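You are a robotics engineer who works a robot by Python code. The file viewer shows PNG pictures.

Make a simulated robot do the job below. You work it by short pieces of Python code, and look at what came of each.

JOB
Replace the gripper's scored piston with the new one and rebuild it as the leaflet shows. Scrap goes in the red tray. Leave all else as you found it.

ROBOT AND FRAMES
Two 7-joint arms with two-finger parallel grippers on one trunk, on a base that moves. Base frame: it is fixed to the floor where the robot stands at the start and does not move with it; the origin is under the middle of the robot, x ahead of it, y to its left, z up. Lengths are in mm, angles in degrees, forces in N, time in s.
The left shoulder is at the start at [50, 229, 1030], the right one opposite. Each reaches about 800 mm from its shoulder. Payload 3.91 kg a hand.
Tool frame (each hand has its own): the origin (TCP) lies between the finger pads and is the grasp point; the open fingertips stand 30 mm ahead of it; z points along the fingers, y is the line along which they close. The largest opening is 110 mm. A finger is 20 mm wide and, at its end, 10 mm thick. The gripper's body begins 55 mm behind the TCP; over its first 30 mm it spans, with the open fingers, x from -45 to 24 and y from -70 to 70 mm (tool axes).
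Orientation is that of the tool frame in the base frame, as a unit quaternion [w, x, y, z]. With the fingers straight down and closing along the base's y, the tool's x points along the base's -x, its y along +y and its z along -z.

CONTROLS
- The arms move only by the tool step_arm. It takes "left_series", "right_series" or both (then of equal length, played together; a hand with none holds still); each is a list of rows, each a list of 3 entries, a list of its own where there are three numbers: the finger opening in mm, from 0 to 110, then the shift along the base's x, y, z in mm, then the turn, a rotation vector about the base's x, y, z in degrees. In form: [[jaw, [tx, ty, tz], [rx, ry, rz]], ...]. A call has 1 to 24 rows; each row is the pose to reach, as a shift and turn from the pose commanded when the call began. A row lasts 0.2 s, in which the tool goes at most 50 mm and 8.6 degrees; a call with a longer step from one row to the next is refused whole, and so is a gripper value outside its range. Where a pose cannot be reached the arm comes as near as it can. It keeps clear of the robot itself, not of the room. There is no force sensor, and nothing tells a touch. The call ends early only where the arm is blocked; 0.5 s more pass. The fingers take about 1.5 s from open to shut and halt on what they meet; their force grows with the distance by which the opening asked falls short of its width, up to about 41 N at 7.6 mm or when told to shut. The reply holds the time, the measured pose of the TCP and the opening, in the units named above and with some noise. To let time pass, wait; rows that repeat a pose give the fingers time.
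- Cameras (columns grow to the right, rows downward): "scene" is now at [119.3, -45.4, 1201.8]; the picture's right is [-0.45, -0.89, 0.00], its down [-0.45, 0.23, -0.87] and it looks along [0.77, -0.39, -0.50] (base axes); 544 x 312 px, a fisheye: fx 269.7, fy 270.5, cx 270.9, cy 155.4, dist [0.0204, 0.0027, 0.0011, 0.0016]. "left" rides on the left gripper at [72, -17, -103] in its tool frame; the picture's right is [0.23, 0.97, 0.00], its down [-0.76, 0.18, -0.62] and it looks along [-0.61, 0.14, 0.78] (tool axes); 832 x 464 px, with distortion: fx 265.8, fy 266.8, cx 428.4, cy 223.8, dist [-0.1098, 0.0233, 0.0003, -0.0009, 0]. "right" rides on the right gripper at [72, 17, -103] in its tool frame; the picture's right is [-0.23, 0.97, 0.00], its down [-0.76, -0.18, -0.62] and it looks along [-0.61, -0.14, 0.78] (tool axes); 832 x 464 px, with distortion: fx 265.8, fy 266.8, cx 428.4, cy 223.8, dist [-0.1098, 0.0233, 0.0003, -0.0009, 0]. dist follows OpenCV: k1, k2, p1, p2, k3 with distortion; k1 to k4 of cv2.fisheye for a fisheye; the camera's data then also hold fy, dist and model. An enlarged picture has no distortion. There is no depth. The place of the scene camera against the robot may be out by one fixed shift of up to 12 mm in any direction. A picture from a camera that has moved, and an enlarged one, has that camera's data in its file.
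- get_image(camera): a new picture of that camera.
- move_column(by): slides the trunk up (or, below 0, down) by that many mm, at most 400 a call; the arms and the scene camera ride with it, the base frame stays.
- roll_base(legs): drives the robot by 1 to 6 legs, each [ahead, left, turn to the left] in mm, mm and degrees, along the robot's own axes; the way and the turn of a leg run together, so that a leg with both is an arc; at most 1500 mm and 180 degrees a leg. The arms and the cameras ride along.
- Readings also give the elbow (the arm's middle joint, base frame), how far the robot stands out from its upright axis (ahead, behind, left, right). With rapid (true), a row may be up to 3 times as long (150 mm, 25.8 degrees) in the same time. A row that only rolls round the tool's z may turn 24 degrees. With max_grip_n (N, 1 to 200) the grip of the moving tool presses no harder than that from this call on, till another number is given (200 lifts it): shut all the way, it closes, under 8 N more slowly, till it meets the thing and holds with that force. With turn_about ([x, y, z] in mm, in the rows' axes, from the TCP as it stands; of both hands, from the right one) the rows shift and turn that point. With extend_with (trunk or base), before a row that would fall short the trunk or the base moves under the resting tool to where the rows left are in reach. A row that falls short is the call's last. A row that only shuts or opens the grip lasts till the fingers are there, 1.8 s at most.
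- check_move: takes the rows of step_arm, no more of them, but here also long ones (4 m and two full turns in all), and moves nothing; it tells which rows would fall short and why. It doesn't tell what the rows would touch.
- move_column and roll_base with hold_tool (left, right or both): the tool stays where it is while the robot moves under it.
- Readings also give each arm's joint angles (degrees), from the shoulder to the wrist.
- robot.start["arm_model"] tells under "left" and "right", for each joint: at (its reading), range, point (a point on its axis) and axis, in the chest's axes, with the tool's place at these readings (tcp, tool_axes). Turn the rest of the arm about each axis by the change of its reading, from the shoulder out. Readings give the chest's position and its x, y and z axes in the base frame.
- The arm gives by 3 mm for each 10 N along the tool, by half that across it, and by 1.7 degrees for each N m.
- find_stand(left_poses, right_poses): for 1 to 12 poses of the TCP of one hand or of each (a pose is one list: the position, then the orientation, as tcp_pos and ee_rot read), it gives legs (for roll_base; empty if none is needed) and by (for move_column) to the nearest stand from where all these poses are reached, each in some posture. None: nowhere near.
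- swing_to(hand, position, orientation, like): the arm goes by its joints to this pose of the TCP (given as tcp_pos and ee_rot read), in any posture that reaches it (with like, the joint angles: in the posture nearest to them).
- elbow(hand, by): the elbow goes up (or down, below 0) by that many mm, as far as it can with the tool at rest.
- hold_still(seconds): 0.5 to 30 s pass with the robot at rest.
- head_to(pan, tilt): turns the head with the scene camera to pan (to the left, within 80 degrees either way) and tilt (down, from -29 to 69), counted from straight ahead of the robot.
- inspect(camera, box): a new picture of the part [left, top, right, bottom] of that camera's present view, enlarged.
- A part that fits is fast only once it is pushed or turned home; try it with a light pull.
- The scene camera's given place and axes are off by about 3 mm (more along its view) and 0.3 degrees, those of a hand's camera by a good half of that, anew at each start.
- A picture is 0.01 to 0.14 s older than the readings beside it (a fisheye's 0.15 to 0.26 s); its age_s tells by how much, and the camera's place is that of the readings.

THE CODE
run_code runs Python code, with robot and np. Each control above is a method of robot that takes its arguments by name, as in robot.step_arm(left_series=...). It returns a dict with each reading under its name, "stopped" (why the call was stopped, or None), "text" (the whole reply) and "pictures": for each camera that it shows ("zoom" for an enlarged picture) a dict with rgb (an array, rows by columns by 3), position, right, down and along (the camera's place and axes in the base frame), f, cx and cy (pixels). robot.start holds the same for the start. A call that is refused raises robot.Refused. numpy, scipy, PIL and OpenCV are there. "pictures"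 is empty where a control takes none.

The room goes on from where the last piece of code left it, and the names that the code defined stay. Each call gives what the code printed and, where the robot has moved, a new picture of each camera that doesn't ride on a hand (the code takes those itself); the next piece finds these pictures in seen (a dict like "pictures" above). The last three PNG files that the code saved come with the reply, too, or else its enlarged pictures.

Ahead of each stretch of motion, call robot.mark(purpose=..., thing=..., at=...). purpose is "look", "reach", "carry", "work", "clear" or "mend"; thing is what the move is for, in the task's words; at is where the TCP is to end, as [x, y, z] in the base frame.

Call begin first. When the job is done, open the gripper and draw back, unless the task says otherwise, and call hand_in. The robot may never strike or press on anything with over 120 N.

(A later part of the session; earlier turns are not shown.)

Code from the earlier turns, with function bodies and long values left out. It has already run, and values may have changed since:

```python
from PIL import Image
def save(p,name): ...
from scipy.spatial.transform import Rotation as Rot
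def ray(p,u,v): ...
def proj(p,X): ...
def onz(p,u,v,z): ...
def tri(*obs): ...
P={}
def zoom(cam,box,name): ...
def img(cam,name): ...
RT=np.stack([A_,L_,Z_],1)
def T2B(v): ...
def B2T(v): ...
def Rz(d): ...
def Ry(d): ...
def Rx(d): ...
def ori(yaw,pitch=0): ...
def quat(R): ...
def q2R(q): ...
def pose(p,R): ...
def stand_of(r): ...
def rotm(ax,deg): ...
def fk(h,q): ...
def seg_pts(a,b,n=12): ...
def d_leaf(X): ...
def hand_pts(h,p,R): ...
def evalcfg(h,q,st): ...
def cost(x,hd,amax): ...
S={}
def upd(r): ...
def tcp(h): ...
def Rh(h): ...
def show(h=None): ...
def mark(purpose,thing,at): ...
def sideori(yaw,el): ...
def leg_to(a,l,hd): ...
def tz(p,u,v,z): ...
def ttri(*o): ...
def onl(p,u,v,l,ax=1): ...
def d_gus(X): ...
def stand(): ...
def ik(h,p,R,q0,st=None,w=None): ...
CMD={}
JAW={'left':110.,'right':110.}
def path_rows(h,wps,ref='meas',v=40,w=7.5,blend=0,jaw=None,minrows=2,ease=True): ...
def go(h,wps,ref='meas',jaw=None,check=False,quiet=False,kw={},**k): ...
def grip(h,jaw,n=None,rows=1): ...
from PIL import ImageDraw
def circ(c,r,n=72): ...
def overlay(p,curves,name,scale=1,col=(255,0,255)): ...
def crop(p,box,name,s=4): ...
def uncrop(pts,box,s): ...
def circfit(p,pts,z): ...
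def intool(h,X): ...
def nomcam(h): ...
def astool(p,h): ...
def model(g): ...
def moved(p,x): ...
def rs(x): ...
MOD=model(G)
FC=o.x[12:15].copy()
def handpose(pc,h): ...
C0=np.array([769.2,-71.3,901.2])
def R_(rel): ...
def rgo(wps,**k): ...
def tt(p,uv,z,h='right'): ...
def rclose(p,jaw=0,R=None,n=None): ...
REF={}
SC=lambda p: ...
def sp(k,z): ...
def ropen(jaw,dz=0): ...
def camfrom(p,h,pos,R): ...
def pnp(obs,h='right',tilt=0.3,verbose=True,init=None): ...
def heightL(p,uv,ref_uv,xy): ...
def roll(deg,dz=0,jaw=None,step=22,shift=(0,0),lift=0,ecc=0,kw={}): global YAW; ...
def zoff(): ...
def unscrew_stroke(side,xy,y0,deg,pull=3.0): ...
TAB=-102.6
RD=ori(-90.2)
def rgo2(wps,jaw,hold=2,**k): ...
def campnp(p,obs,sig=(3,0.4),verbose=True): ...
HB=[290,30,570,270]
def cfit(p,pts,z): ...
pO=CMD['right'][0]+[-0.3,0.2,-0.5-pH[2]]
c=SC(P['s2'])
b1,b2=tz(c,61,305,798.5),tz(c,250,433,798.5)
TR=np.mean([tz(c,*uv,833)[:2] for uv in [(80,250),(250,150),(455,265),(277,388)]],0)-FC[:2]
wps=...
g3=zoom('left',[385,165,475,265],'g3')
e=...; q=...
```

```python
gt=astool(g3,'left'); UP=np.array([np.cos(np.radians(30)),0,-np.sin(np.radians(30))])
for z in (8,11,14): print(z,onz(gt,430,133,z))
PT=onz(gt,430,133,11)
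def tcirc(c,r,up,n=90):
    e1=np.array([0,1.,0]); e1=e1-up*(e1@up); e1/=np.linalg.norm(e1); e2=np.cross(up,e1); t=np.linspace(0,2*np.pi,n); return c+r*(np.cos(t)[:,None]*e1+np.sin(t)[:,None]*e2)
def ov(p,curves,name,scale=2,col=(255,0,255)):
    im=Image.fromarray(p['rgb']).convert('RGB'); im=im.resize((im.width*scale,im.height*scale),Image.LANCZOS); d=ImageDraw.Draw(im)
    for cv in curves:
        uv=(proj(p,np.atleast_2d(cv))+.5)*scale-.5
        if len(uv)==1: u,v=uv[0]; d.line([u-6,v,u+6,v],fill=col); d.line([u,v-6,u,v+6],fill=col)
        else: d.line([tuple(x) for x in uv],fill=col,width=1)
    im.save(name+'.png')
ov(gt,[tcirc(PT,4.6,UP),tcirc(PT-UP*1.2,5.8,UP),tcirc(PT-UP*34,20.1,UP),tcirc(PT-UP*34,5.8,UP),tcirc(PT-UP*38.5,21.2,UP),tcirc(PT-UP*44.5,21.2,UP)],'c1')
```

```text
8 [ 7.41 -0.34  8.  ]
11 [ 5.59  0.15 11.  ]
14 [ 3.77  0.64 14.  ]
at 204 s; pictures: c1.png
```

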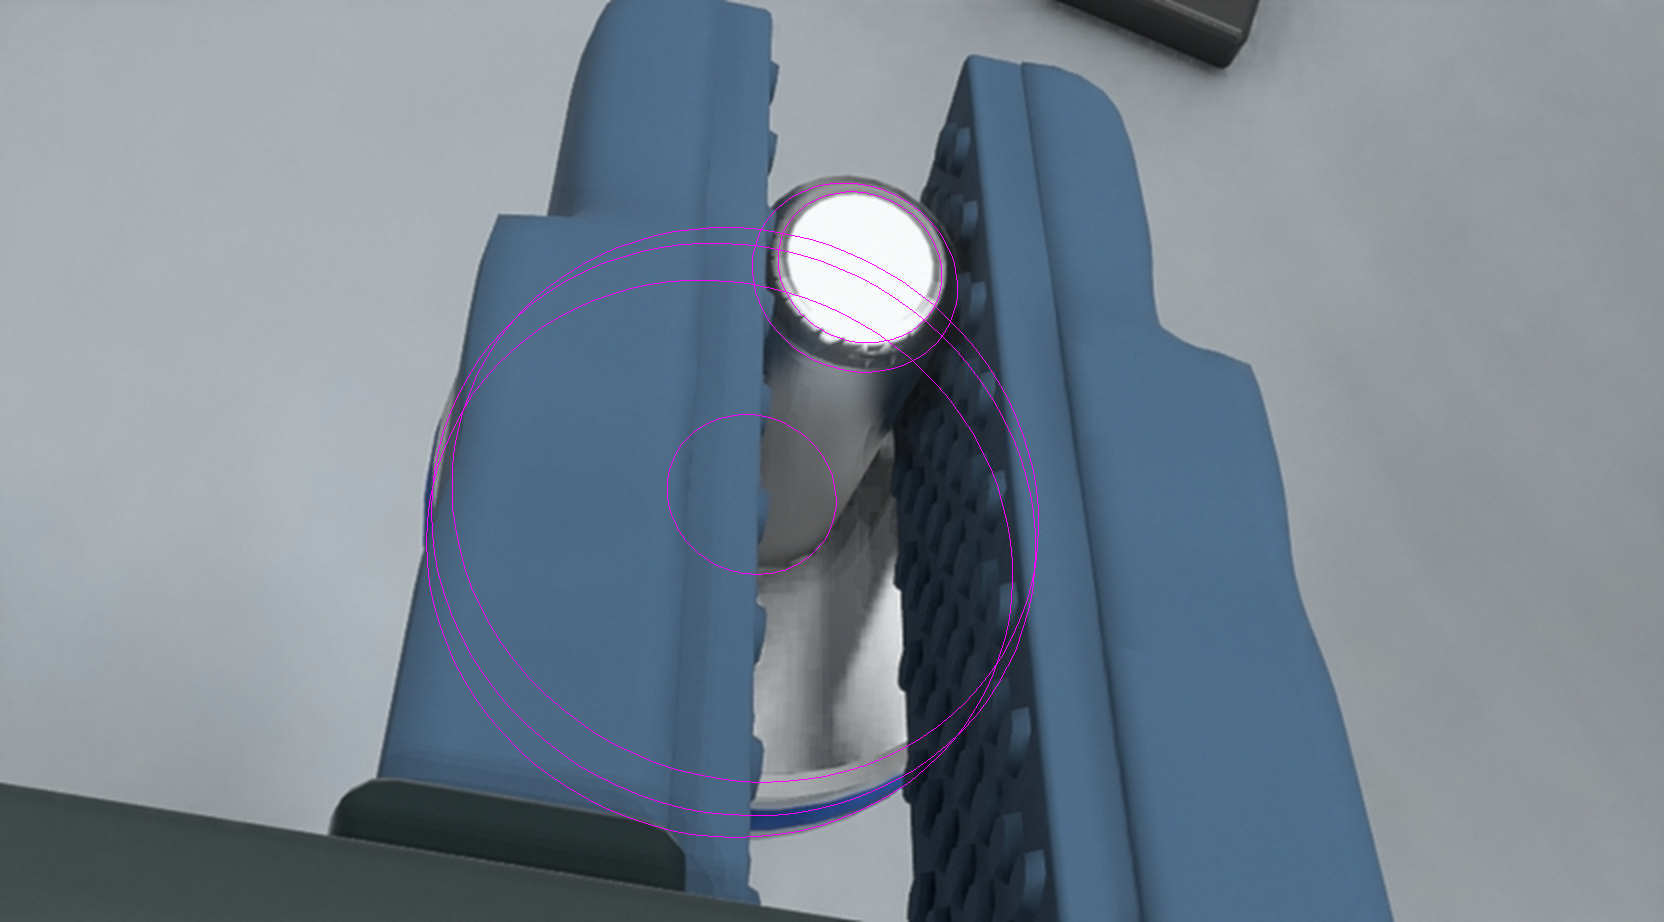

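```python
RP=sideori(-45,30); RPt=RT.T@RP
def lp(rodtop): return C0+np.array(rodtop,float)-RPt@PT
CMD['left']=(tcp('left'),Rh('left'))
wl=[(lp([-45,130,90]),sideori(-60,30)),(lp([-12,15,80]),RP,35),(lp([0,0,62]),RP,22),(lp([0,0,26]),RP,14)]
wr=[(R_([TR[0],TR[1]+8,15]),RD,28),(R_([80,-300,15]),RD),(sp('housing',5),RD,30),(sp('housing',-25),RD,18)]
rl,el_,jl=path_rows('left',wl,'cmd',v=40); rr,er_,jr=path_rows('right',wr,'cmd',v=40,jaw=74)
rr[0][0]=rr[1][0]=rr[2][0]=30.
n=max(len(rl),len(rr)); print(len(rl),len(rr))
rl=path_rows('left',wl,'cmd',v=40,minrows=n)[0]; rr=path_rows('right',wr,'cmd',v=40,jaw=74,minrows=n)[0]
rr[0][0]=rr[1][0]=rr[2][0]=30.
t=robot.check_move(left_series=rl,right_series=rr)['text']; print(t)
if 'every row' in t:
    mark('carry','new piston',wl[-1][0])
    r=upd(robot.step_arm(left_series=rl,right_series=rr)); CMD['left']=el_; CMD['right']=er_; JAW['right']=74; show(); print(tcp('left')-el_[0],Rot.from_matrix(Rh('left')@RP.T).as_rotvec(degrees=True))
    hl=zoom('left',[290,90,570,290],'hl'); s2=zoom('scene',[195,145,270,220],'s2')
```

```text
12 13
left hand would fall short: row 8, 9, 10, 11, 12, 13 (row 8: joint 5 at its end (1 is at the shoulder); short by 21.0 mm and 3.0 degrees; another posture of the arm reaches the last pose; with extend_with the robot looks for a place from which the rows are in reach)
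at 204 s; pictures: scene
```

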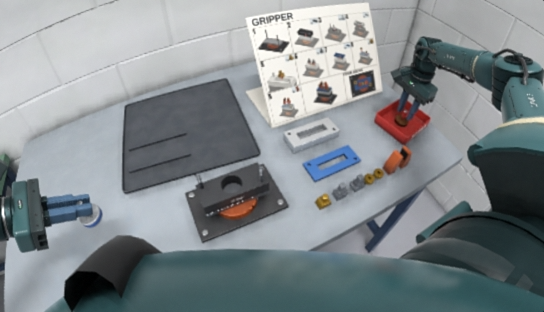

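```python
hvL=lp([0,0,85])
q0=np.array(S['left_joint angles']); q1,e=ik('left',hvL,RP,[83,19,-109,123,9,-60,-90]); print(q1.round(0),e)
for t in np.linspace(0,1,9):
    p,R,pts=evalcfg('left',q0+(q1-q0)*t,stand()); b=p+R@(PT-48*UP)-C0
    print(round(t,2),'piston bottom',b.round(0),'tilt',round(np.degrees(np.arccos((R@UP)[2])),1),'hand zmin',round(hand_pts('left',p,R)[:,2].min()-C0[2]),'elbow',pts[3].round(0))
```

```text
[  86.   19. -107.  125.   13.  -61.  -91.] 0.0013409423238806089
0.0 piston bottom [-12. 262.  40.] tilt 0.3 hand zmin 76 elbow [ 502.  557. 1159.]
0.12 piston bottom [ 11. 202.  65.] tilt 8.9 hand zmin 89 elbow [ 539.  543. 1151.]
0.25 piston bottom [ 29. 151.  86.] tilt 15.3 hand zmin 98 elbow [ 575.  525. 1146.]
0.38 piston bottom [ 40. 107.  99.] tilt 19.2 hand zmin 102 elbow [ 608.  502. 1142.]
0.5 piston bottom [ 46.  70. 102.] tilt 20.5 hand zmin 101 elbow [ 639.  475. 1141.]
0.62 piston bottom [44. 39. 95.] tilt 19.0 hand zmin 96 elbow [ 666.  444. 1142.]
0.75 piston bottom [36. 16. 80.] tilt 15.0 hand zmin 88 elbow [ 689.  410. 1145.]
0.88 piston bottom [21.  3. 59.] tilt 8.6 hand zmin 80 elbow [ 707.  374. 1149.]
code92:6: RuntimeWarning: invalid value encountered in arccos
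  print(round(t,2),'piston bottom',b.round(0),'tilt',round(np.degrees(np.arccos((R@UP)[2])),1),'hand zmin',round(hand_pts('left',p,R)[:,2].min()-C0[2]),'elbow',pts[3].round(0))
1.0 piston bottom [ 0. -0. 37.] tilt nan hand zmin 74 elbow [ 720.  335. 1154.]
at 204 s; pictures: none, as the robot has not moved
```

```python
mark('carry','new piston',lp([0,0,26]))
upd(robot.swing_to(hand='left',position=[float(x) for x in T2B(hvL)],orientation=quat(RP),like=[float(x) for x in q1])); CMD['left']=(hvL,RP); show('left')
hl0=zoom('left',[290,90,570,290],'hl0')
wl=[(lp([0,0,26]),RP,14)]
rr,er_,_=path_rows('right',wr,'cmd',v=40,jaw=74); rr[0][0]=rr[1][0]=rr[2][0]=30.
rl,el_,_=path_rows('left',wl,'cmd',minrows=len(rr))
if np.linalg.norm(tcp('left')-hvL)<5:
    r=upd(robot.step_arm(left_series=rl,right_series=rr)); CMD['left']=el_; CMD['right']=er_; JAW['right']=74; show(); print(tcp('left')-el_[0],Rot.from_matrix(Rh('left')@RP.T).as_rotvec(degrees=True))
    hl=zoom('left',[290,90,570,290],'hl'); s2=zoom('scene',[195,145,270,220],'s2')
```

```text
Traceback (most recent call last):
  File "code93", line 3, in <module>
    upd(robot.swing_to(hand='left',position=[float(x) for x in T2B(hvL)],orientation=quat(RP),like=[float(x) for x in q1])); CMD['left']=(hvL,RP); show('left')
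        ~~~~~~~~~~~~~~^^^^^^^^^^^^^^^^^^^^^^^^^^^^^^^^^^^^^^^^^^^^^^^^^^^^^^^^^^^^^^^^^^^^^^^^^^^^^^^^^^^^^^^^^^^^^^^^^^^^
Refused: it found no way there; nothing moved
at 204 s; pictures: scene
```

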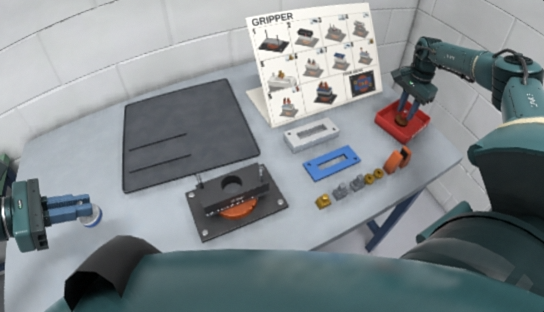

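```python
done=False
for rt in ([0,0,115],[-10,15,140],[-30,40,150]):
    hvL=lp(rt); q1,e=ik('left',hvL,RP,[83,19,-109,123,9,-60,-90])
    try:
        upd(robot.swing_to(hand='left',position=[float(x) for x in T2B(hvL)],orientation=quat(RP),like=[float(x) for x in q1])); CMD['left']=(hvL,RP); show('left'); done=True; print('ok',rt); break
    except robot.Refused as e: print(rt,q1.round(0),e)
if done: hl0=zoom('left',[290,90,570,290],'hl0')
```

```text
[0, 0, 115] [  90.   20. -105.  127.   19.  -62.  -92.] it found no way there; nothing moved
[-10, 15, 140] [  94.   23. -103.  131.   23.  -63.  -93.] it found no way there; nothing moved
[-30, 40, 150] [  95.   27. -103.  138.   24.  -65.  -92.] it found no way there; nothing moved
at 204 s; pictures: scene
```

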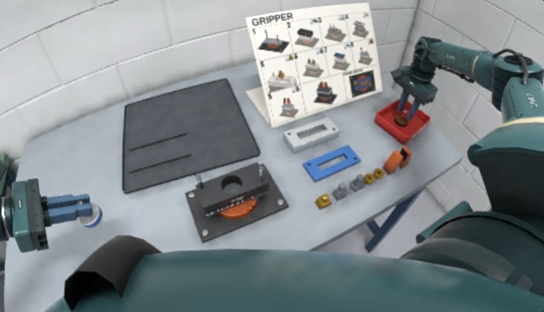

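```python
hvL=lp([0,0,80]); q0=np.array(S['left_joint angles']); q1,e=ik('left',hvL,RP,[83,19,-109,123,9,-60,-90])
st=stand(); pa,Ra,_=evalcfg('left',q0,st); dp=CMD['left'][0]-pa
def jointpath(k=1.0):
    w=[]
    for t in np.linspace(0,1,11)[1:-1]:
        p,R,pts=evalcfg('left',q0+(q1-q0)*t,st)
        p=p+dp*(1-t); p[2]-=25*np.sin(np.pi*t)*0
        w.append((p,RT@R))
    return w+[(hvL,RP)]
wl=jointpath()+[(lp([0,0,26]),RP,14)]
for extra in ([],[(lp([0,0,-18]),RP,14)]):
    rl,el_,_=path_rows('left',wl+extra,'cmd',v=40,w=7); print(len(rl),robot.check_move(left_series=rl)['text'])
```

```text
14 every row is in reach
17 every row is in reach
at 204 s; pictures: scene
```

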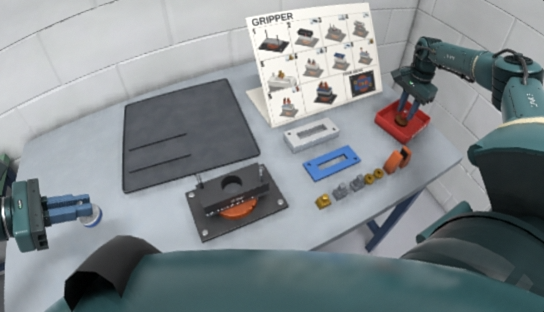

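```python
wl=jointpath()+[(lp([0,0,30]),RP,14)]
rl,el_,_=path_rows('left',wl,'cmd',v=40,w=7)
rr,er_,_=path_rows('right',wr,'cmd',v=40,jaw=74,minrows=len(rl)); rr[0][0]=rr[1][0]=rr[2][0]=30.
t=robot.check_move(left_series=rl,right_series=rr)['text']; print(t,len(rl),len(rr))
if 'every row' in t:
    mark('carry','new piston',lp([0,0,30]))
    r=upd(robot.step_arm(left_series=rl,right_series=rr)); CMD['left']=el_; CMD['right']=er_; JAW['right']=74; show(); print(tcp('left')-el_[0],Rot.from_matrix(Rh('left')@RP.T).as_rotvec(degrees=True))
    hl=zoom('left',[290,90,570,290],'hl'); s2=zoom('scene',[195,145,270,220],'s2')
```

```text
every row is in reach 14 14
left tcp [759.7 -61.6 933.3] z [0.61, -0.614, -0.5] y [-0.71, -0.704, -0.001] w 10.6 q [95.4, 9.6, -126.7, 120.2, 2.3, -58.0, -67.2] elb [ 729.  289. 1196.]
right tcp [ 861.5 -325.7  876.6] z [-0.004, 0.001, -1.0] y [1.0, -0.003, -0.004] w 74.1 q [91.4, 52.9, -113.3, 83.2, -86.2, 68.2, -61.6] elb [ 607. -440. 1181.]
t 207.6 stop None base [366.8  28.2] -1.4 chest z 1180.1
[0.07 0.89 1.44] [ 0.02 -0.03 -0.22]
at 208 s; pictures: scene, hl.png, s2.png
```

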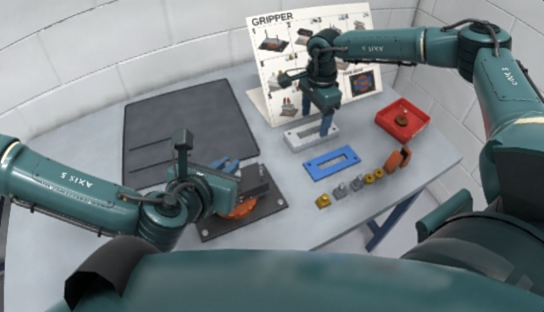

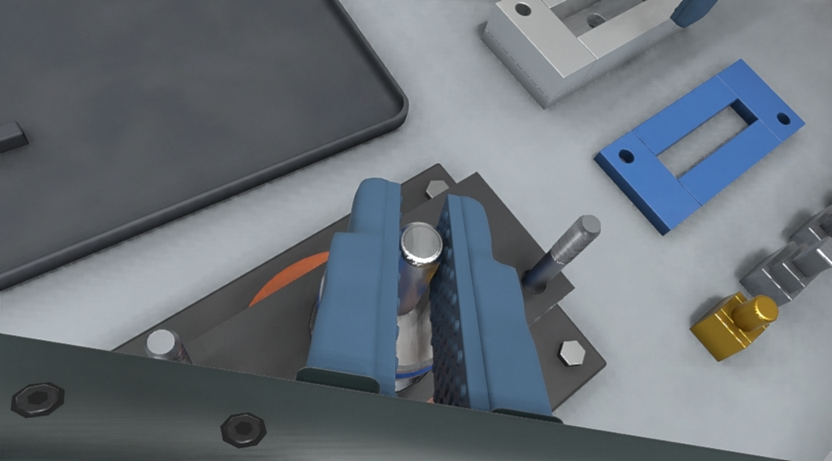

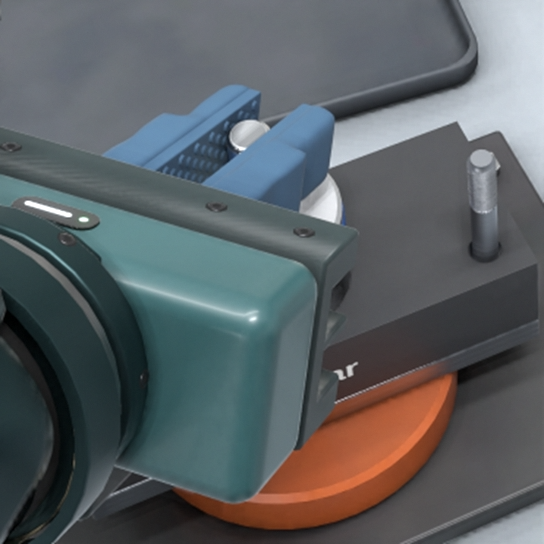

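```python
pL_,RL_=pnp([(hl,'studL',161,342),(hl,'studR',589,225),(hl,'blkBR',477,172),(hl,'blkFR',574,289),(hl,'boltFR',572,352)],h='left',tilt=0.3)
print('rod top',pL_+RL_@PT,'bottom',pL_+RL_@(PT-48*UP),'axis',RL_@UP)
hz=zoom('left',[370,150,530,275],'hz')
cm=camfrom(hz,'left',pL_,RL_)
ov(cm,[circ([0,0,-34],22.3),MOD['studR'][None],MOD['blkBR'][None],MOD['blkFR'][None],MOD['boltFR'][None],tcirc(pL_+RL_@(PT-44.5*UP),21.2,RL_@UP),circ([-18,-58.4,-34],5)],'c1')
```

```text
hand [-10.61   9.33  33.16] minus cmd [-2.01  0.51  2.5 ] rot [0.29 0.05 0.22] res [0.0, -0.1, 0.8, -0.3, -0.6, 0.7, -0.2, -0.2, -0.2, 0.2]
rod top [-1.97  0.54 32.45] bottom [ -2.02   0.78 -15.55] axis [ 0.   -0.01  1.  ]
at 208 s; pictures: hz.png, c1.png
```

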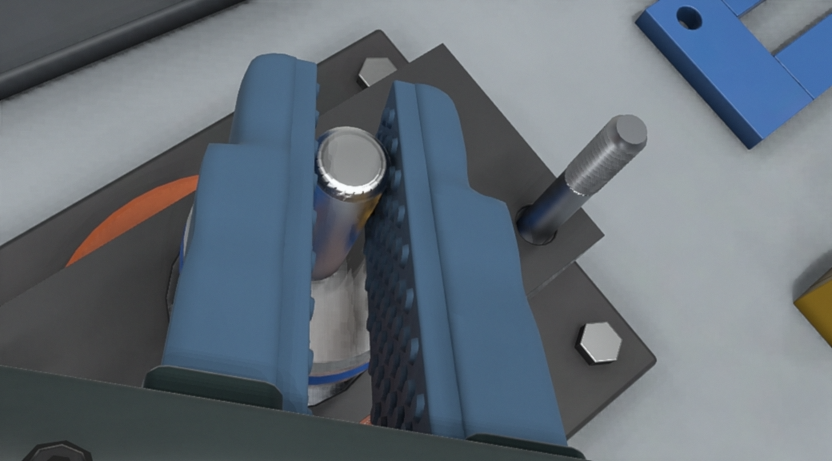

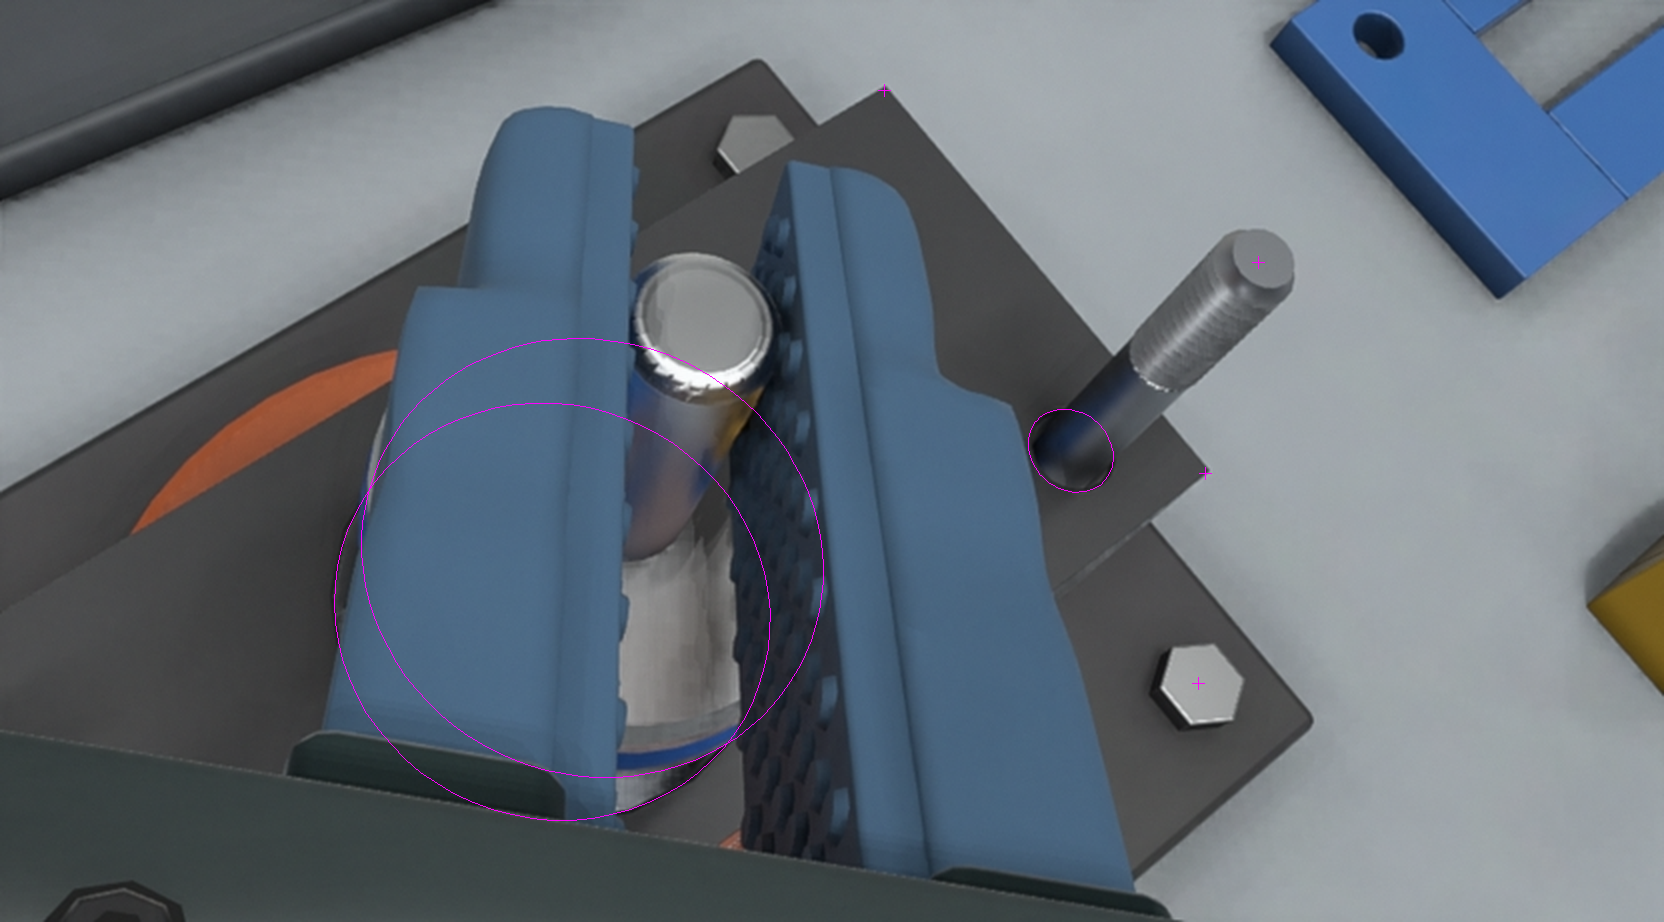

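```python
def lgo(d,**k): return go('left',[(CMD['left'][0]+np.array(d,float),None)],ref='cmd',**k)
lgo([1.7,-0.7,-15.5],v=8,quiet=True)
hl=zoom('left',[300,130,560,290],'hl'); s2=zoom('scene',[205,150,265,210],'s2')
```

```text
at 209 s; pictures: scene, hl.png, s2.png
```

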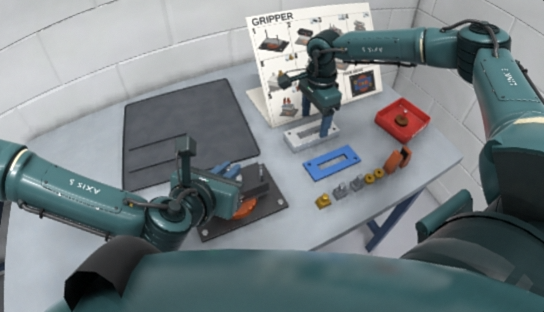

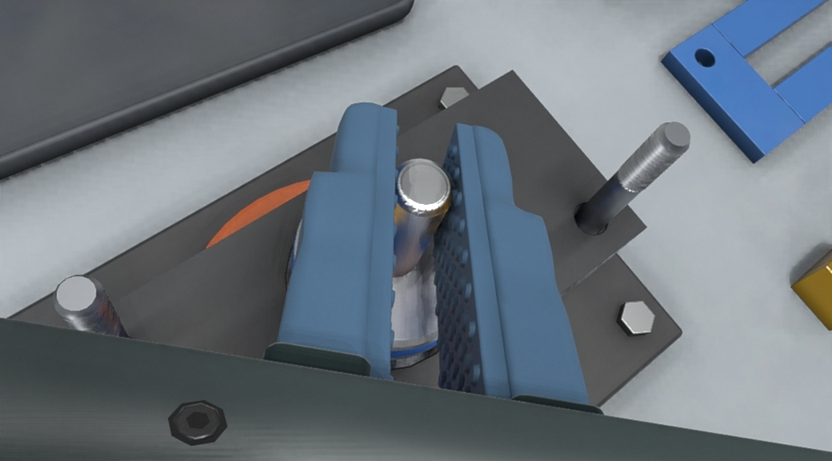

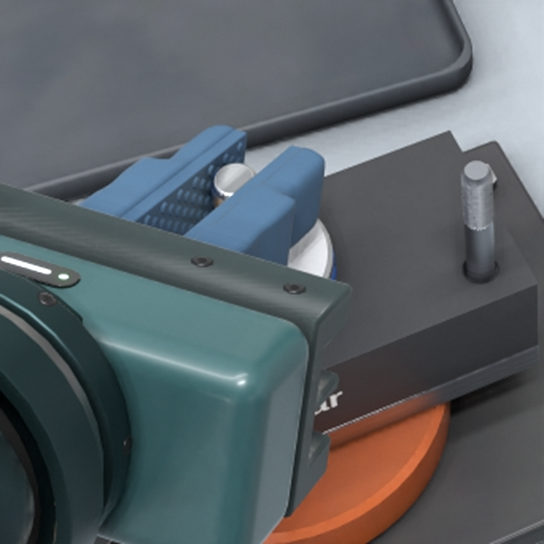

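```python
pL_,RL_=pnp([(hl,'studL',76,294),(hl,'studR',675,135),(hl,'blkBR',513,70),(hl,'blkFR',647,227),(hl,'boltFR',638,317)],h='left',tilt=0.3)
print('rod top',pL_+RL_@PT,'bottom',pL_+RL_@(PT-48*UP)+[0.4,-0.2,0],'axis',RL_@UP)
```

```text
hand [-8.8   8.58 17.36] minus cmd [-1.89  0.46  2.2 ] rot [ 0.39 -0.05  0.23] res [0.0, -0.2, 1.0, -0.5, -0.6, 0.7, -0.6, 0.8, -0.1, -0.6]
rod top [-0.16 -0.2  16.65] bottom [  0.29  -0.07 -31.35] axis [-0.   -0.01  1.  ]
at 209 s; pictures: none, as the robot has not moved
```

```python
mark('work','new piston',CMD['left'][0]+[0,0,-33.5])
go('left',[(CMD['left'][0]+[0,0,-8],None,5),(CMD['left'][0]+[0,0,-28],None,9),(CMD['left'][0]+[0,0,-33.8],None,5)],ref='cmd')
hl=zoom('left',[280,130,600,300],'hl'); s2=zoom('scene',[205,150,265,210],'s2')
```

```text
left tcp [759.5 -61.5 885.1] z [0.608, -0.615, -0.502] y [-0.712, -0.702, -0.003] w 10.6 q [88.4, 8.6, -129.5, 114.6, -4.3, -57.3, -66.0] elb [ 727.  281. 1159.]
t 210.0 stop None base [366.8  28.1] -1.4 chest z 1180.0
  rows 6 off target [-1.8  1.6  2.5] rot [ 0.2 -0.1 -0.4]
at 210 s; pictures: scene, hl.png, s2.png
```

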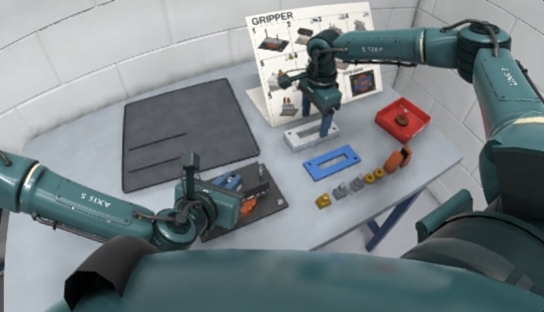

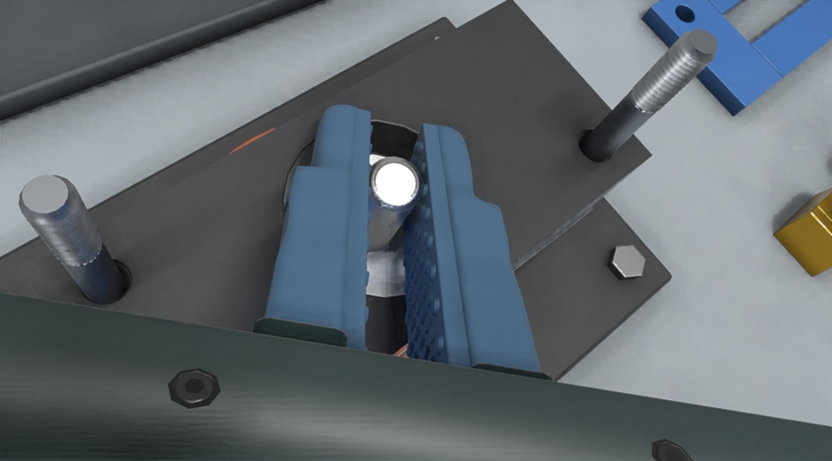

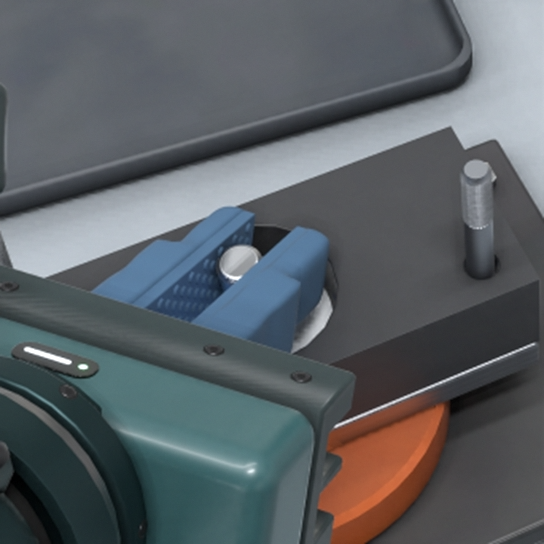

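```python
pL_,RL_=pnp([(hl,'studL',44,193),(hl,'studR',702,43),(hl,'blkBR',511,0),(hl,'blkFR',652,154),(hl,'boltFR',627,261)],h='left',tilt=0.3)
print('rod top',pL_+RL_@PT, onz(astool(hl,'left'),395,183,11),PT)
```

```text
hand [-10.03  10.4  -14.55] minus cmd [-3.12  2.29  4.09] rot [ 0.5   0.26 -0.06] res [0.3, -0.2, 0.9, -2.5, -0.8, 0.4, -1.2, 4.5, 0.5, -1.7]
rod top [ -1.43   1.58 -15.33] [ 4.88  0.52 11.  ] [ 5.59  0.15 11.  ]
at 210 s; pictures: none, as the robot has not moved
```

```python
p0=CMD['left'][0]; park=R_([-15,272,75]); RK=sideori(-78,23)
mark('clear','new piston',park)
grip('left',15.3)
up=p0+[-6,6,22]; hi=lp([-15,15,80])
qa,e=ik('left',hi,RP,S['left_joint angles']); qb,e2=ik('left',park,RK,[77,80,-93,122,-45,35,-68]); print(qa.round(0),qb.round(0),e,e2)
w=[(p0+[0,0,8],RP,6),(up,RP,14),(hi,RP,30)]
for t in np.linspace(0,1,9)[1:-1]:
    p,R,pts=evalcfg('left',qa+(qb-qa)*t,stand()); w.append((p,RT@R))
w.append((park,RK))
rl,el_,_=path_rows('left',w,'cmd',v=42,w=7,jaw=60)
for i in range(4): rl[i][0]=15.3
t=robot.check_move(left_series=rl)['text']; print(t,len(rl),[ (x[0]-C0).round(0).tolist() for x in w])
if 'every row' in t:
    r=upd(robot.step_arm(left_series=rl)); CMD['left']=el_; JAW['left']=60; show('left')
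    img('left','l3'); s2=zoom('scene',[200,155,260,215],'s2'); hh=zoom('right',HB,'h4')
```

```text
grip left 15.6 tcp [761.  -63.5 883.8] None
[ 103.   14. -124.  129.    9.  -60.  -69.] [ 67.  79. -91. 119. -30.  32. -88.] 0.004801652434659528 0.011227245110671916
every row is in reach 15 [[-7.0, 8.0, -11.0], [-13.0, 14.0, 3.0], [-24.0, 24.0, 81.0], [-16.0, 22.0, 92.0], [-5.0, 31.0, 104.0], [6.0, 52.0, 113.0], [15.0, 82.0, 117.0], [18.0, 121.0, 115.0], [16.0, 166.0, 106.0], [5.0, 217.0, 92.0], [-15.0, 272.0, 75.0]]
left tcp [754.7 198.9 975.7] z [0.195, -0.902, -0.386] y [-0.978, -0.21, -0.003] w 60.4 q [61.6, 78.4, -84.4, 119.2, -33.1, 32.4, -85.0] elb [ 499.  555. 1142.]
t 214.4 stop None base [366.8  28.1] -1.4 chest z 1176.6
at 214 s; pictures: scene, l3.png, s2.png, h4.png
```

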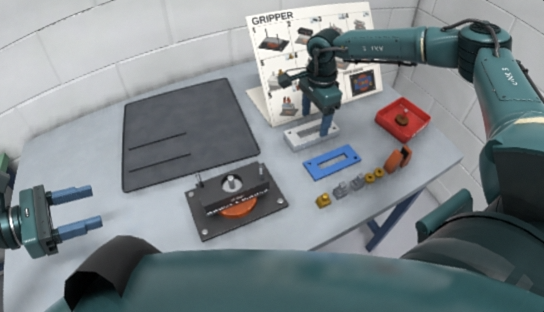

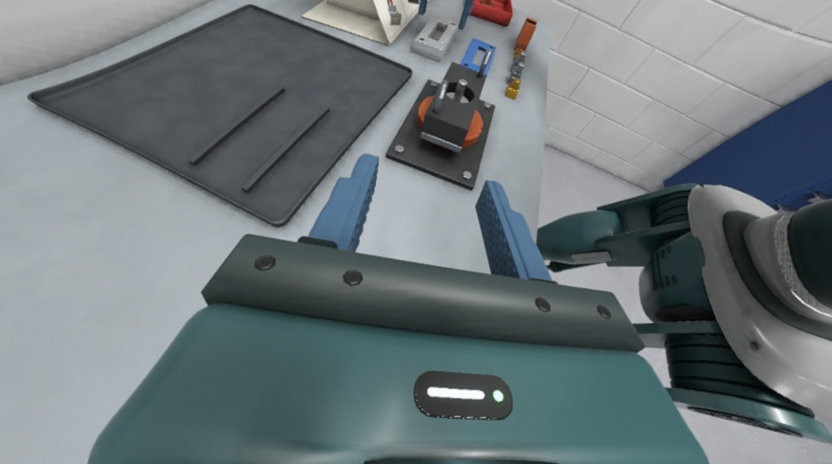

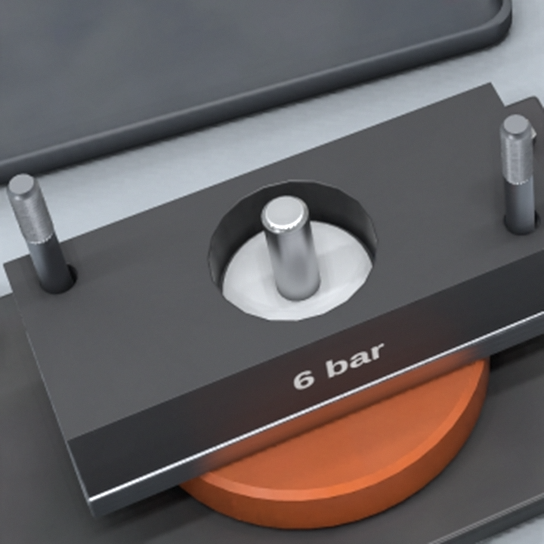

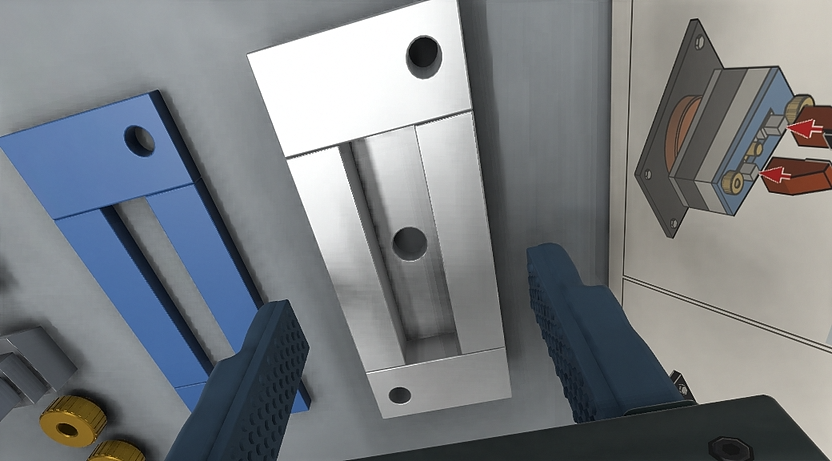

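```python
LB_=[415,50,505,125]
l5=zoom('left',LB_,'l5')
MOD['holeL']=np.array([18.03,58.44,-8]); MOD['holeR']=np.array([-18.03,-58.44,-8]); MOD['holeC']=np.array([0,0,-26.])
ini=(np.array([0,0,-25-TAB-34.]),RT.T@RD)
pH,RH=pnp([(hh,'housFL',247,55),(hh,'housFR',382,418),(hh,'housBR',511,398),(hh,'holeL',423,57),(hh,'holeR',399,395),(hh,'holeC',409,243)],tilt=0.2,init=ini)
p_=REF['hous_up']; ini=(np.array([0,0,3.5]),RT.T@RD)
pnp([(p_,'housFL',192,83),(p_,'housBL',471,0),(p_,'holeL',427,86),(p_,'holeC',408,302)],tilt=0.2,init=ini);
```

```text
hand [ 0.08 -2.35 44.4 ] minus cmd [ 0.08 -2.35  0.8 ] rot [0.09 0.08 0.4 ] res [-0.7, -0.4, -0.0, 0.2, -0.3, -1.6, 0.7, 0.4, 0.3, 0.2, 0.1, 1.1]
hand [ 0.32 -0.77  2.73] minus cmd [ 0.32 -0.77 -0.77] rot [ 0.01 -0.01  0.25] res [-0.3, -0.1, 0.0, 0.5, -0.1, -0.4, 0.5, -0.1]
at 214 s; pictures: l5.png
```

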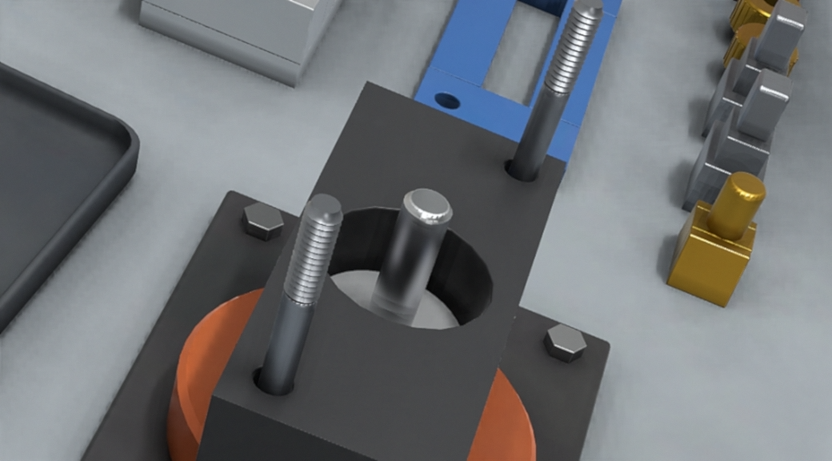

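```python
lc=campnp(l5,[('boltBR',263,217),('boltFR',567,341),('studL',324,206),('blkBR',367,81),('blkFR',565,161),('blkBL',214,394)])
scn=campnp(P['s2'],[('studL',22,184),('studR',516,125),('blkBR',492,83),('blkFL',70,441),('blkBL',4,263)],sig=(8,0.5))
X,e=tri((lc,429,203),(scn,285,211)); print('rod top',X,e)
if abs(X[2]+16)<2:
    mark('reach','housing',sp('housing',TAB+37.5))
    pg=CMD['right'][0]+[0,2.0,3.5-pH[2]]
    rgo([(pg,RD)],v=14,jaw=70,quiet=True); rclose(pg)
    hg=zoom('right',HB,'h2')
    if 56<S['right_width']<60:
        mark('carry','housing',R_([0,0,53]))
        rgo([(pg+[0,0,30],RD,18),(R_([88,-245,30]),RD,35),(R_([70,-185,66]),RD),(R_([4,-15,72]),RD),(R_([0.6,0,66]),RD,18),(R_([0.6,0,53]),RD,8)],v=38)
        hh=zoom('right',[290,0,570,270],'h4'); l5=zoom('left',[405,20,525,135],'l5'); s2=zoom('scene',[180,135,285,225],'s2')
```

```text
cam [-1.15  2.46  2.66  0.05 -0.01  0.07] res [0.2, -0.8, -1.7, -3.9, 0.5, -3.2, 0.1, 1.9, 2.0, 2.8, -1.1, 3.0]
cam [-6.12 -6.73  2.95  0.46  0.6   0.53] res [1.4, -0.5, 1.0, -0.7, -1.5, -0.3, -2.2, 0.7, 1.3, 0.7]
rod top [  0.55  -0.08 -16.79] [0.24, 0.24]
width 57.7 off [0.4 0.7 0.5] None t 216.6
right tcp [769.1 -70.3 954.7] z [-0.003, -0.001, -1.0] y [1.0, -0.006, -0.003] w 57.7 q [100.3, 30.5, -108.2, 109.8, -85.8, 75.0, -13.6] elb [ 682. -344. 1219.]
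t 219.9 stop None base [366.8  28.2] -1.4 chest z 1178.4
  rows 14 off target [0.3 1.  0.5] rot [ 0.   0.2 -0.1]
at 220 s; pictures: scene, h4.png, l5.png, s2.png
```

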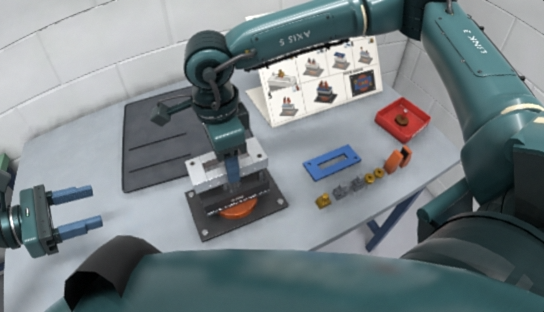

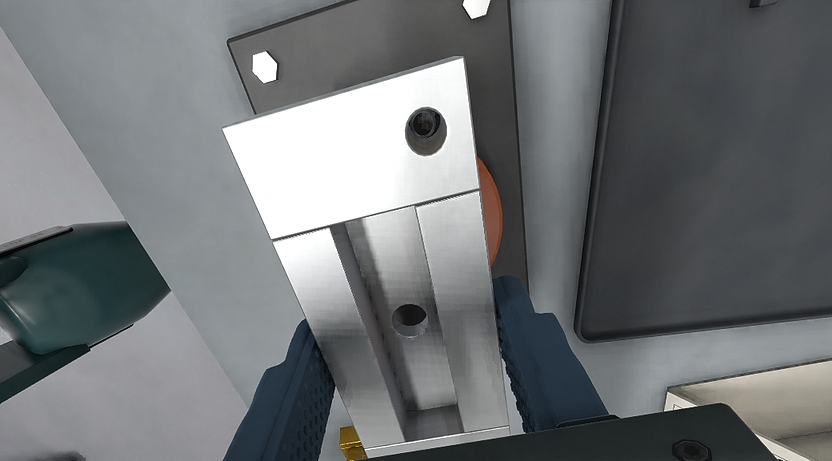

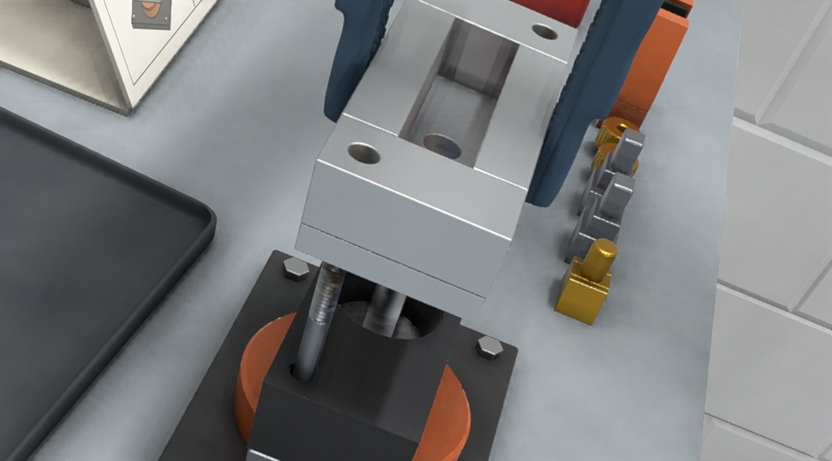

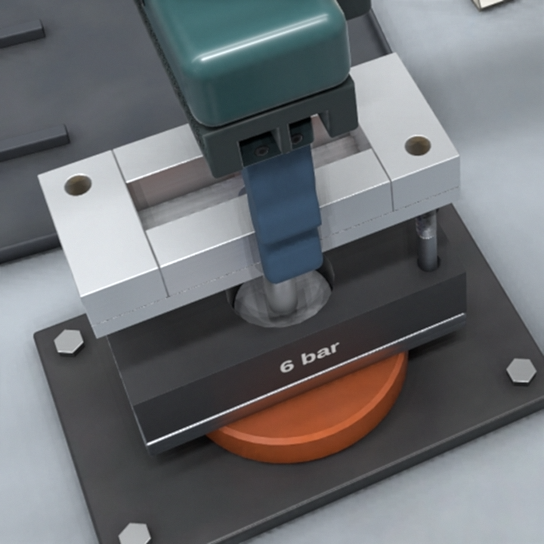

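```python
hz=zoom('right',[415,28,465,78],'hz')
s3=zoom('scene',[240,150,280,190],'s3')
# housing in the hand, and hand over the fixture
pin,Rin=pnp([(hh,'housFL',222,128),(hh,'housBL',464,57),(hh,'holeL',425,131),(hh,'holeC',409,320)],tilt=0.1,init=(np.array([0,0,3.5]),RT.T@RD))
print('boltFL now',ray(astool(hh,'right'),264,66)[1]*1000,'then',ray(astool(REF['hous_up'],'right'),241,12)[1]*1000)
crop(REF['hous_up'],(387,46,467,126),'c1',6)
```

```text
hand [ 0.37 -0.88  4.09] minus cmd [ 0.37 -0.88  0.59] rot [0.01 0.   0.36] res [-0.4, 0.1, -0.2, 0.2, 0.5, -0.0, 0.1, -0.5]
boltFL now [  49.26 -268.    962.16] then [  47.54 -271.38  961.3 ]
at 220 s; pictures: hz.png, s3.png, c1.png
```

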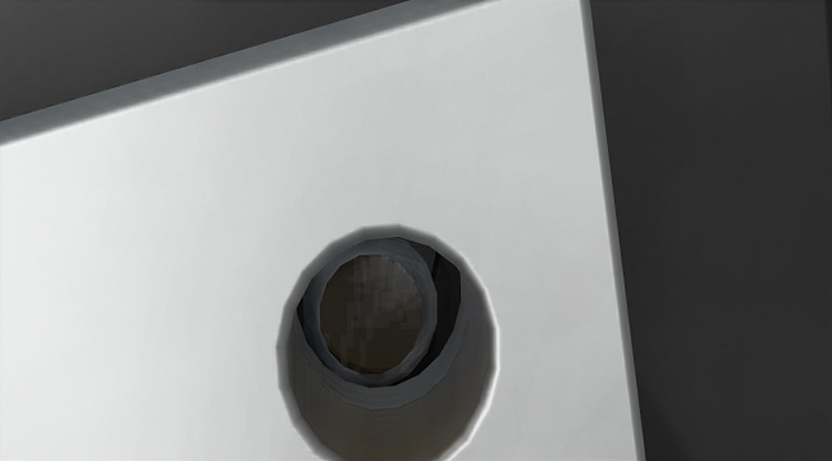

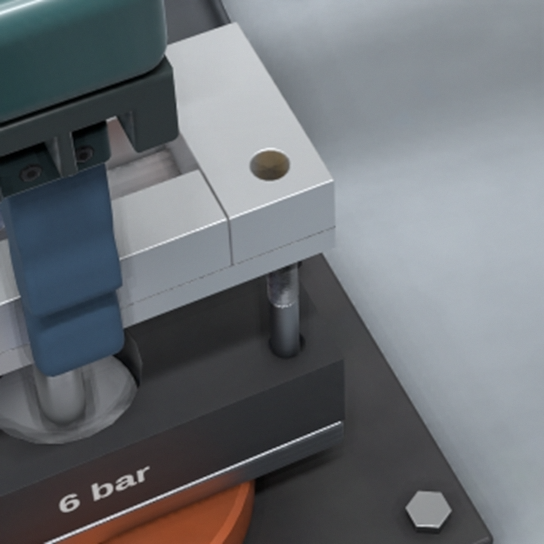

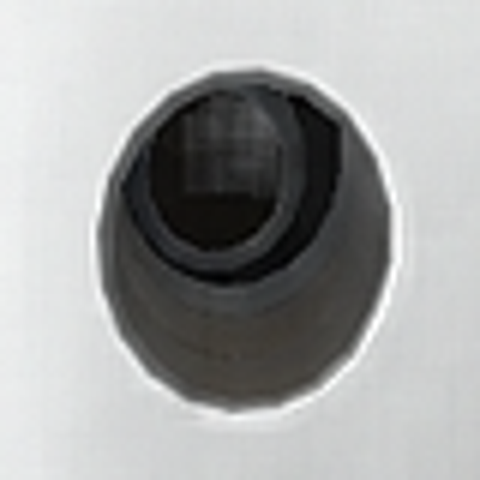

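```python
st_=tt(hz,(372,314),44); ho=cfit(astool(hz,'right'),[(297,308),(461,285),(378,387),(320,358),(440,350),(412,378)],38.1); print('stud',st_,'hole bottom',ho, 'hole top',cfit(astool(hz,'right'),[(279,360),(496,345),(398,228),(305,275),(470,272),(470,425),(305,432)],12.1))
pH,RH=pnp([(hh,'boltFL',264,66),(hz,'studL',372,314)],tilt=0.15)
print('housing centre',pH-pin)
# right stud against right hole, in the scene picture
sc2=campnp(P['s2'],[('boltFR',521,370),('boltBL',68,340),('boltFL',134,535),('blkFR',467,271),('blkFL',134,404)],sig=(8,0.5))
zt_=-8+(pH[2]-pin[2])
print('hole R',onz(sc2,418,145,zt_),'hole L',onz(sc2,77,185,zt_), 'foot R',onz(sc2,430,262,-34))
lc=campnp(l5,[('boltBR',296,266),('boltFR',489,346),('blkBL',265,379),('blkFL',421,443)],sig=(3,.3))
print('left cam: hole L',onz(lc,364,153,zt_),'hole R',onz(lc,544,31,zt_))
```

```text
stud [57.29 17.46 44.  ] hole bottom (array([58.91, 18.05]), np.float64(4.61), np.float64(0.04)) hole top (array([59.06, 17.89]), np.float64(4.95), np.float64(0.06))
hand [ 1.07  0.79 51.49] minus cmd [ 0.47  0.79 -1.51] rot [-0.02  0.    0.71] res [0.0, 0.2, -0.0, -0.0]
housing centre [ 0.71  1.67 47.4 ]
cam [-9.92  5.74 -5.99 -0.76 -0.22 -0.06] res [0.2, -0.7, 0.1, -0.4, 0.8, -0.5, 0.2, 0.8, -1.2, 0.8]
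hole R [-16.22 -55.58  39.4 ] hole L [19.43 61.97 39.4 ] foot R [-18.03 -58.44 -34.  ]
cam [-0.48  3.05 -0.05 -0.29  0.27  0.17] res [-0.0, 0.1, 0.3, -0.8, -0.5, 0.7, 0.3, -0.1]
left cam: hole L [18.91 58.03 39.4 ] hole R [-17.42 -61.61  39.4 ]
at 220 s; pictures: none, as the robot has not moved
```

```python
p0=CMD['right'][0]; p1=p0+[-0.6,-1.6,-2]
rgo([(p1,RD,2),(p1+[0,0,-14],RD,5)])
hz=zoom('right',[405,20,475,90],'hz'); l5=zoom('left',[405,20,525,135],'l5')
```

```text
right tcp [767.1 -72.9 938.2] z [-0.003, -0.001, -1.0] y [1.0, -0.006, -0.003] w 57.7 q [98.5, 30.6, -109.3, 109.8, -88.0, 73.6, -13.3] elb [ 680. -347. 1214.]
t 221.3 stop None base [366.8  28.2] -1.4 chest z 1178.4
  rows 6 off target [-1.1  0.   0. ] rot [ 0.   0.2 -0.1]
at 221 s; pictures: scene, hz.png, l5.png
```

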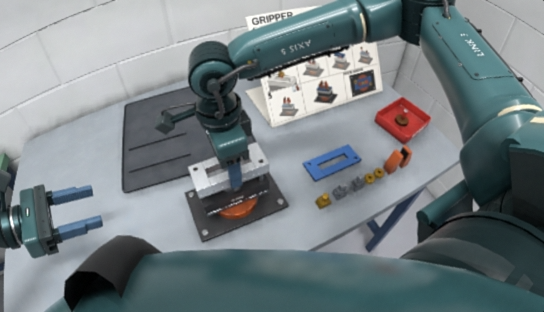

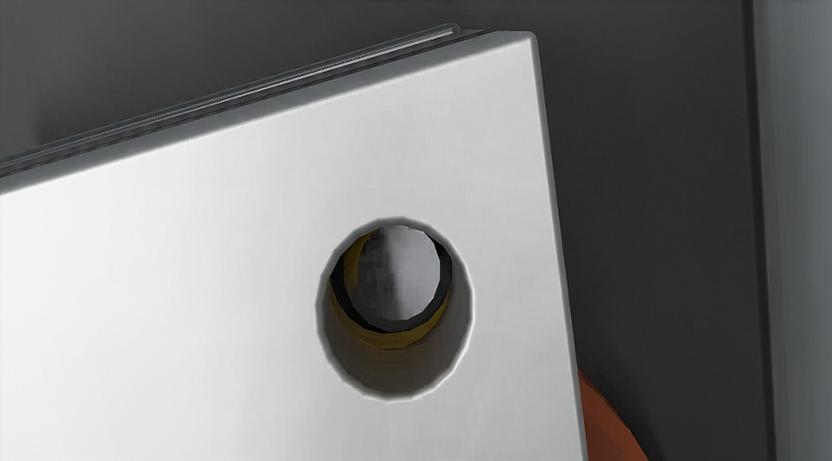

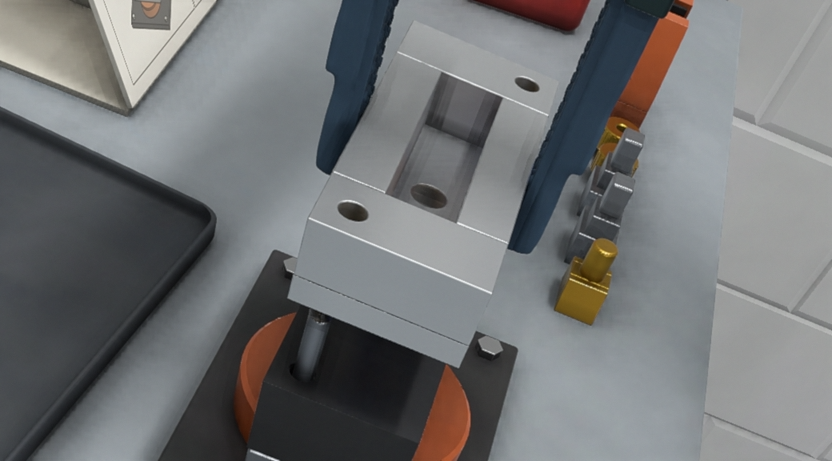

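```python
st_=tt(hz,(398,273),26.5); ho=cfit(astool(hz,'right'),[(317,310),(473,300),(397,218),(390,400),(340,243),(455,245),(450,372),(335,370)],12.1); print(st_,ho)
dd=st_[:2]-ho[0]; print('stud minus hole (x,y)',dd)
p0=CMD['right'][0]+np.clip([dd[1],dd[0],0],-0.5,0.5)*0.7
mark('work','housing',p0+[0,0,-32.5])
rgo([(p0+[0,0,-11],RD,7),(p0+[0,0,-18],RD,4),(p0+[0,0,-28],RD,7),(p0+[0,0,-32.5],RD,4)])
hh=zoom('right',HB,'h4'); l5=zoom('left',[405,20,525,135],'l5'); s2=zoom('scene',[180,135,285,225],'s2')
```

```text
[59.43 18.62 26.5 ] (array([58.98, 17.91]), np.float64(5.1), np.float64(0.05))
stud minus hole (x,y) [0.45 0.71]
right tcp [768.7 -72.6 906.2] z [0.001, 0.002, -1.0] y [1.0, -0.003, 0.001] w 57.7 q [94.9, 30.0, -111.2, 108.4, -91.8, 70.8, -13.1] elb [ 685. -345. 1196.]
t 223.0 stop None base [366.8  28.2] -1.4 chest z 1178.4
  rows 7 off target [ 0.2 -0.   0.5] rot [ 0.1 -0.1  0. ]
at 223 s; pictures: scene, h4.png, l5.png, s2.png
```

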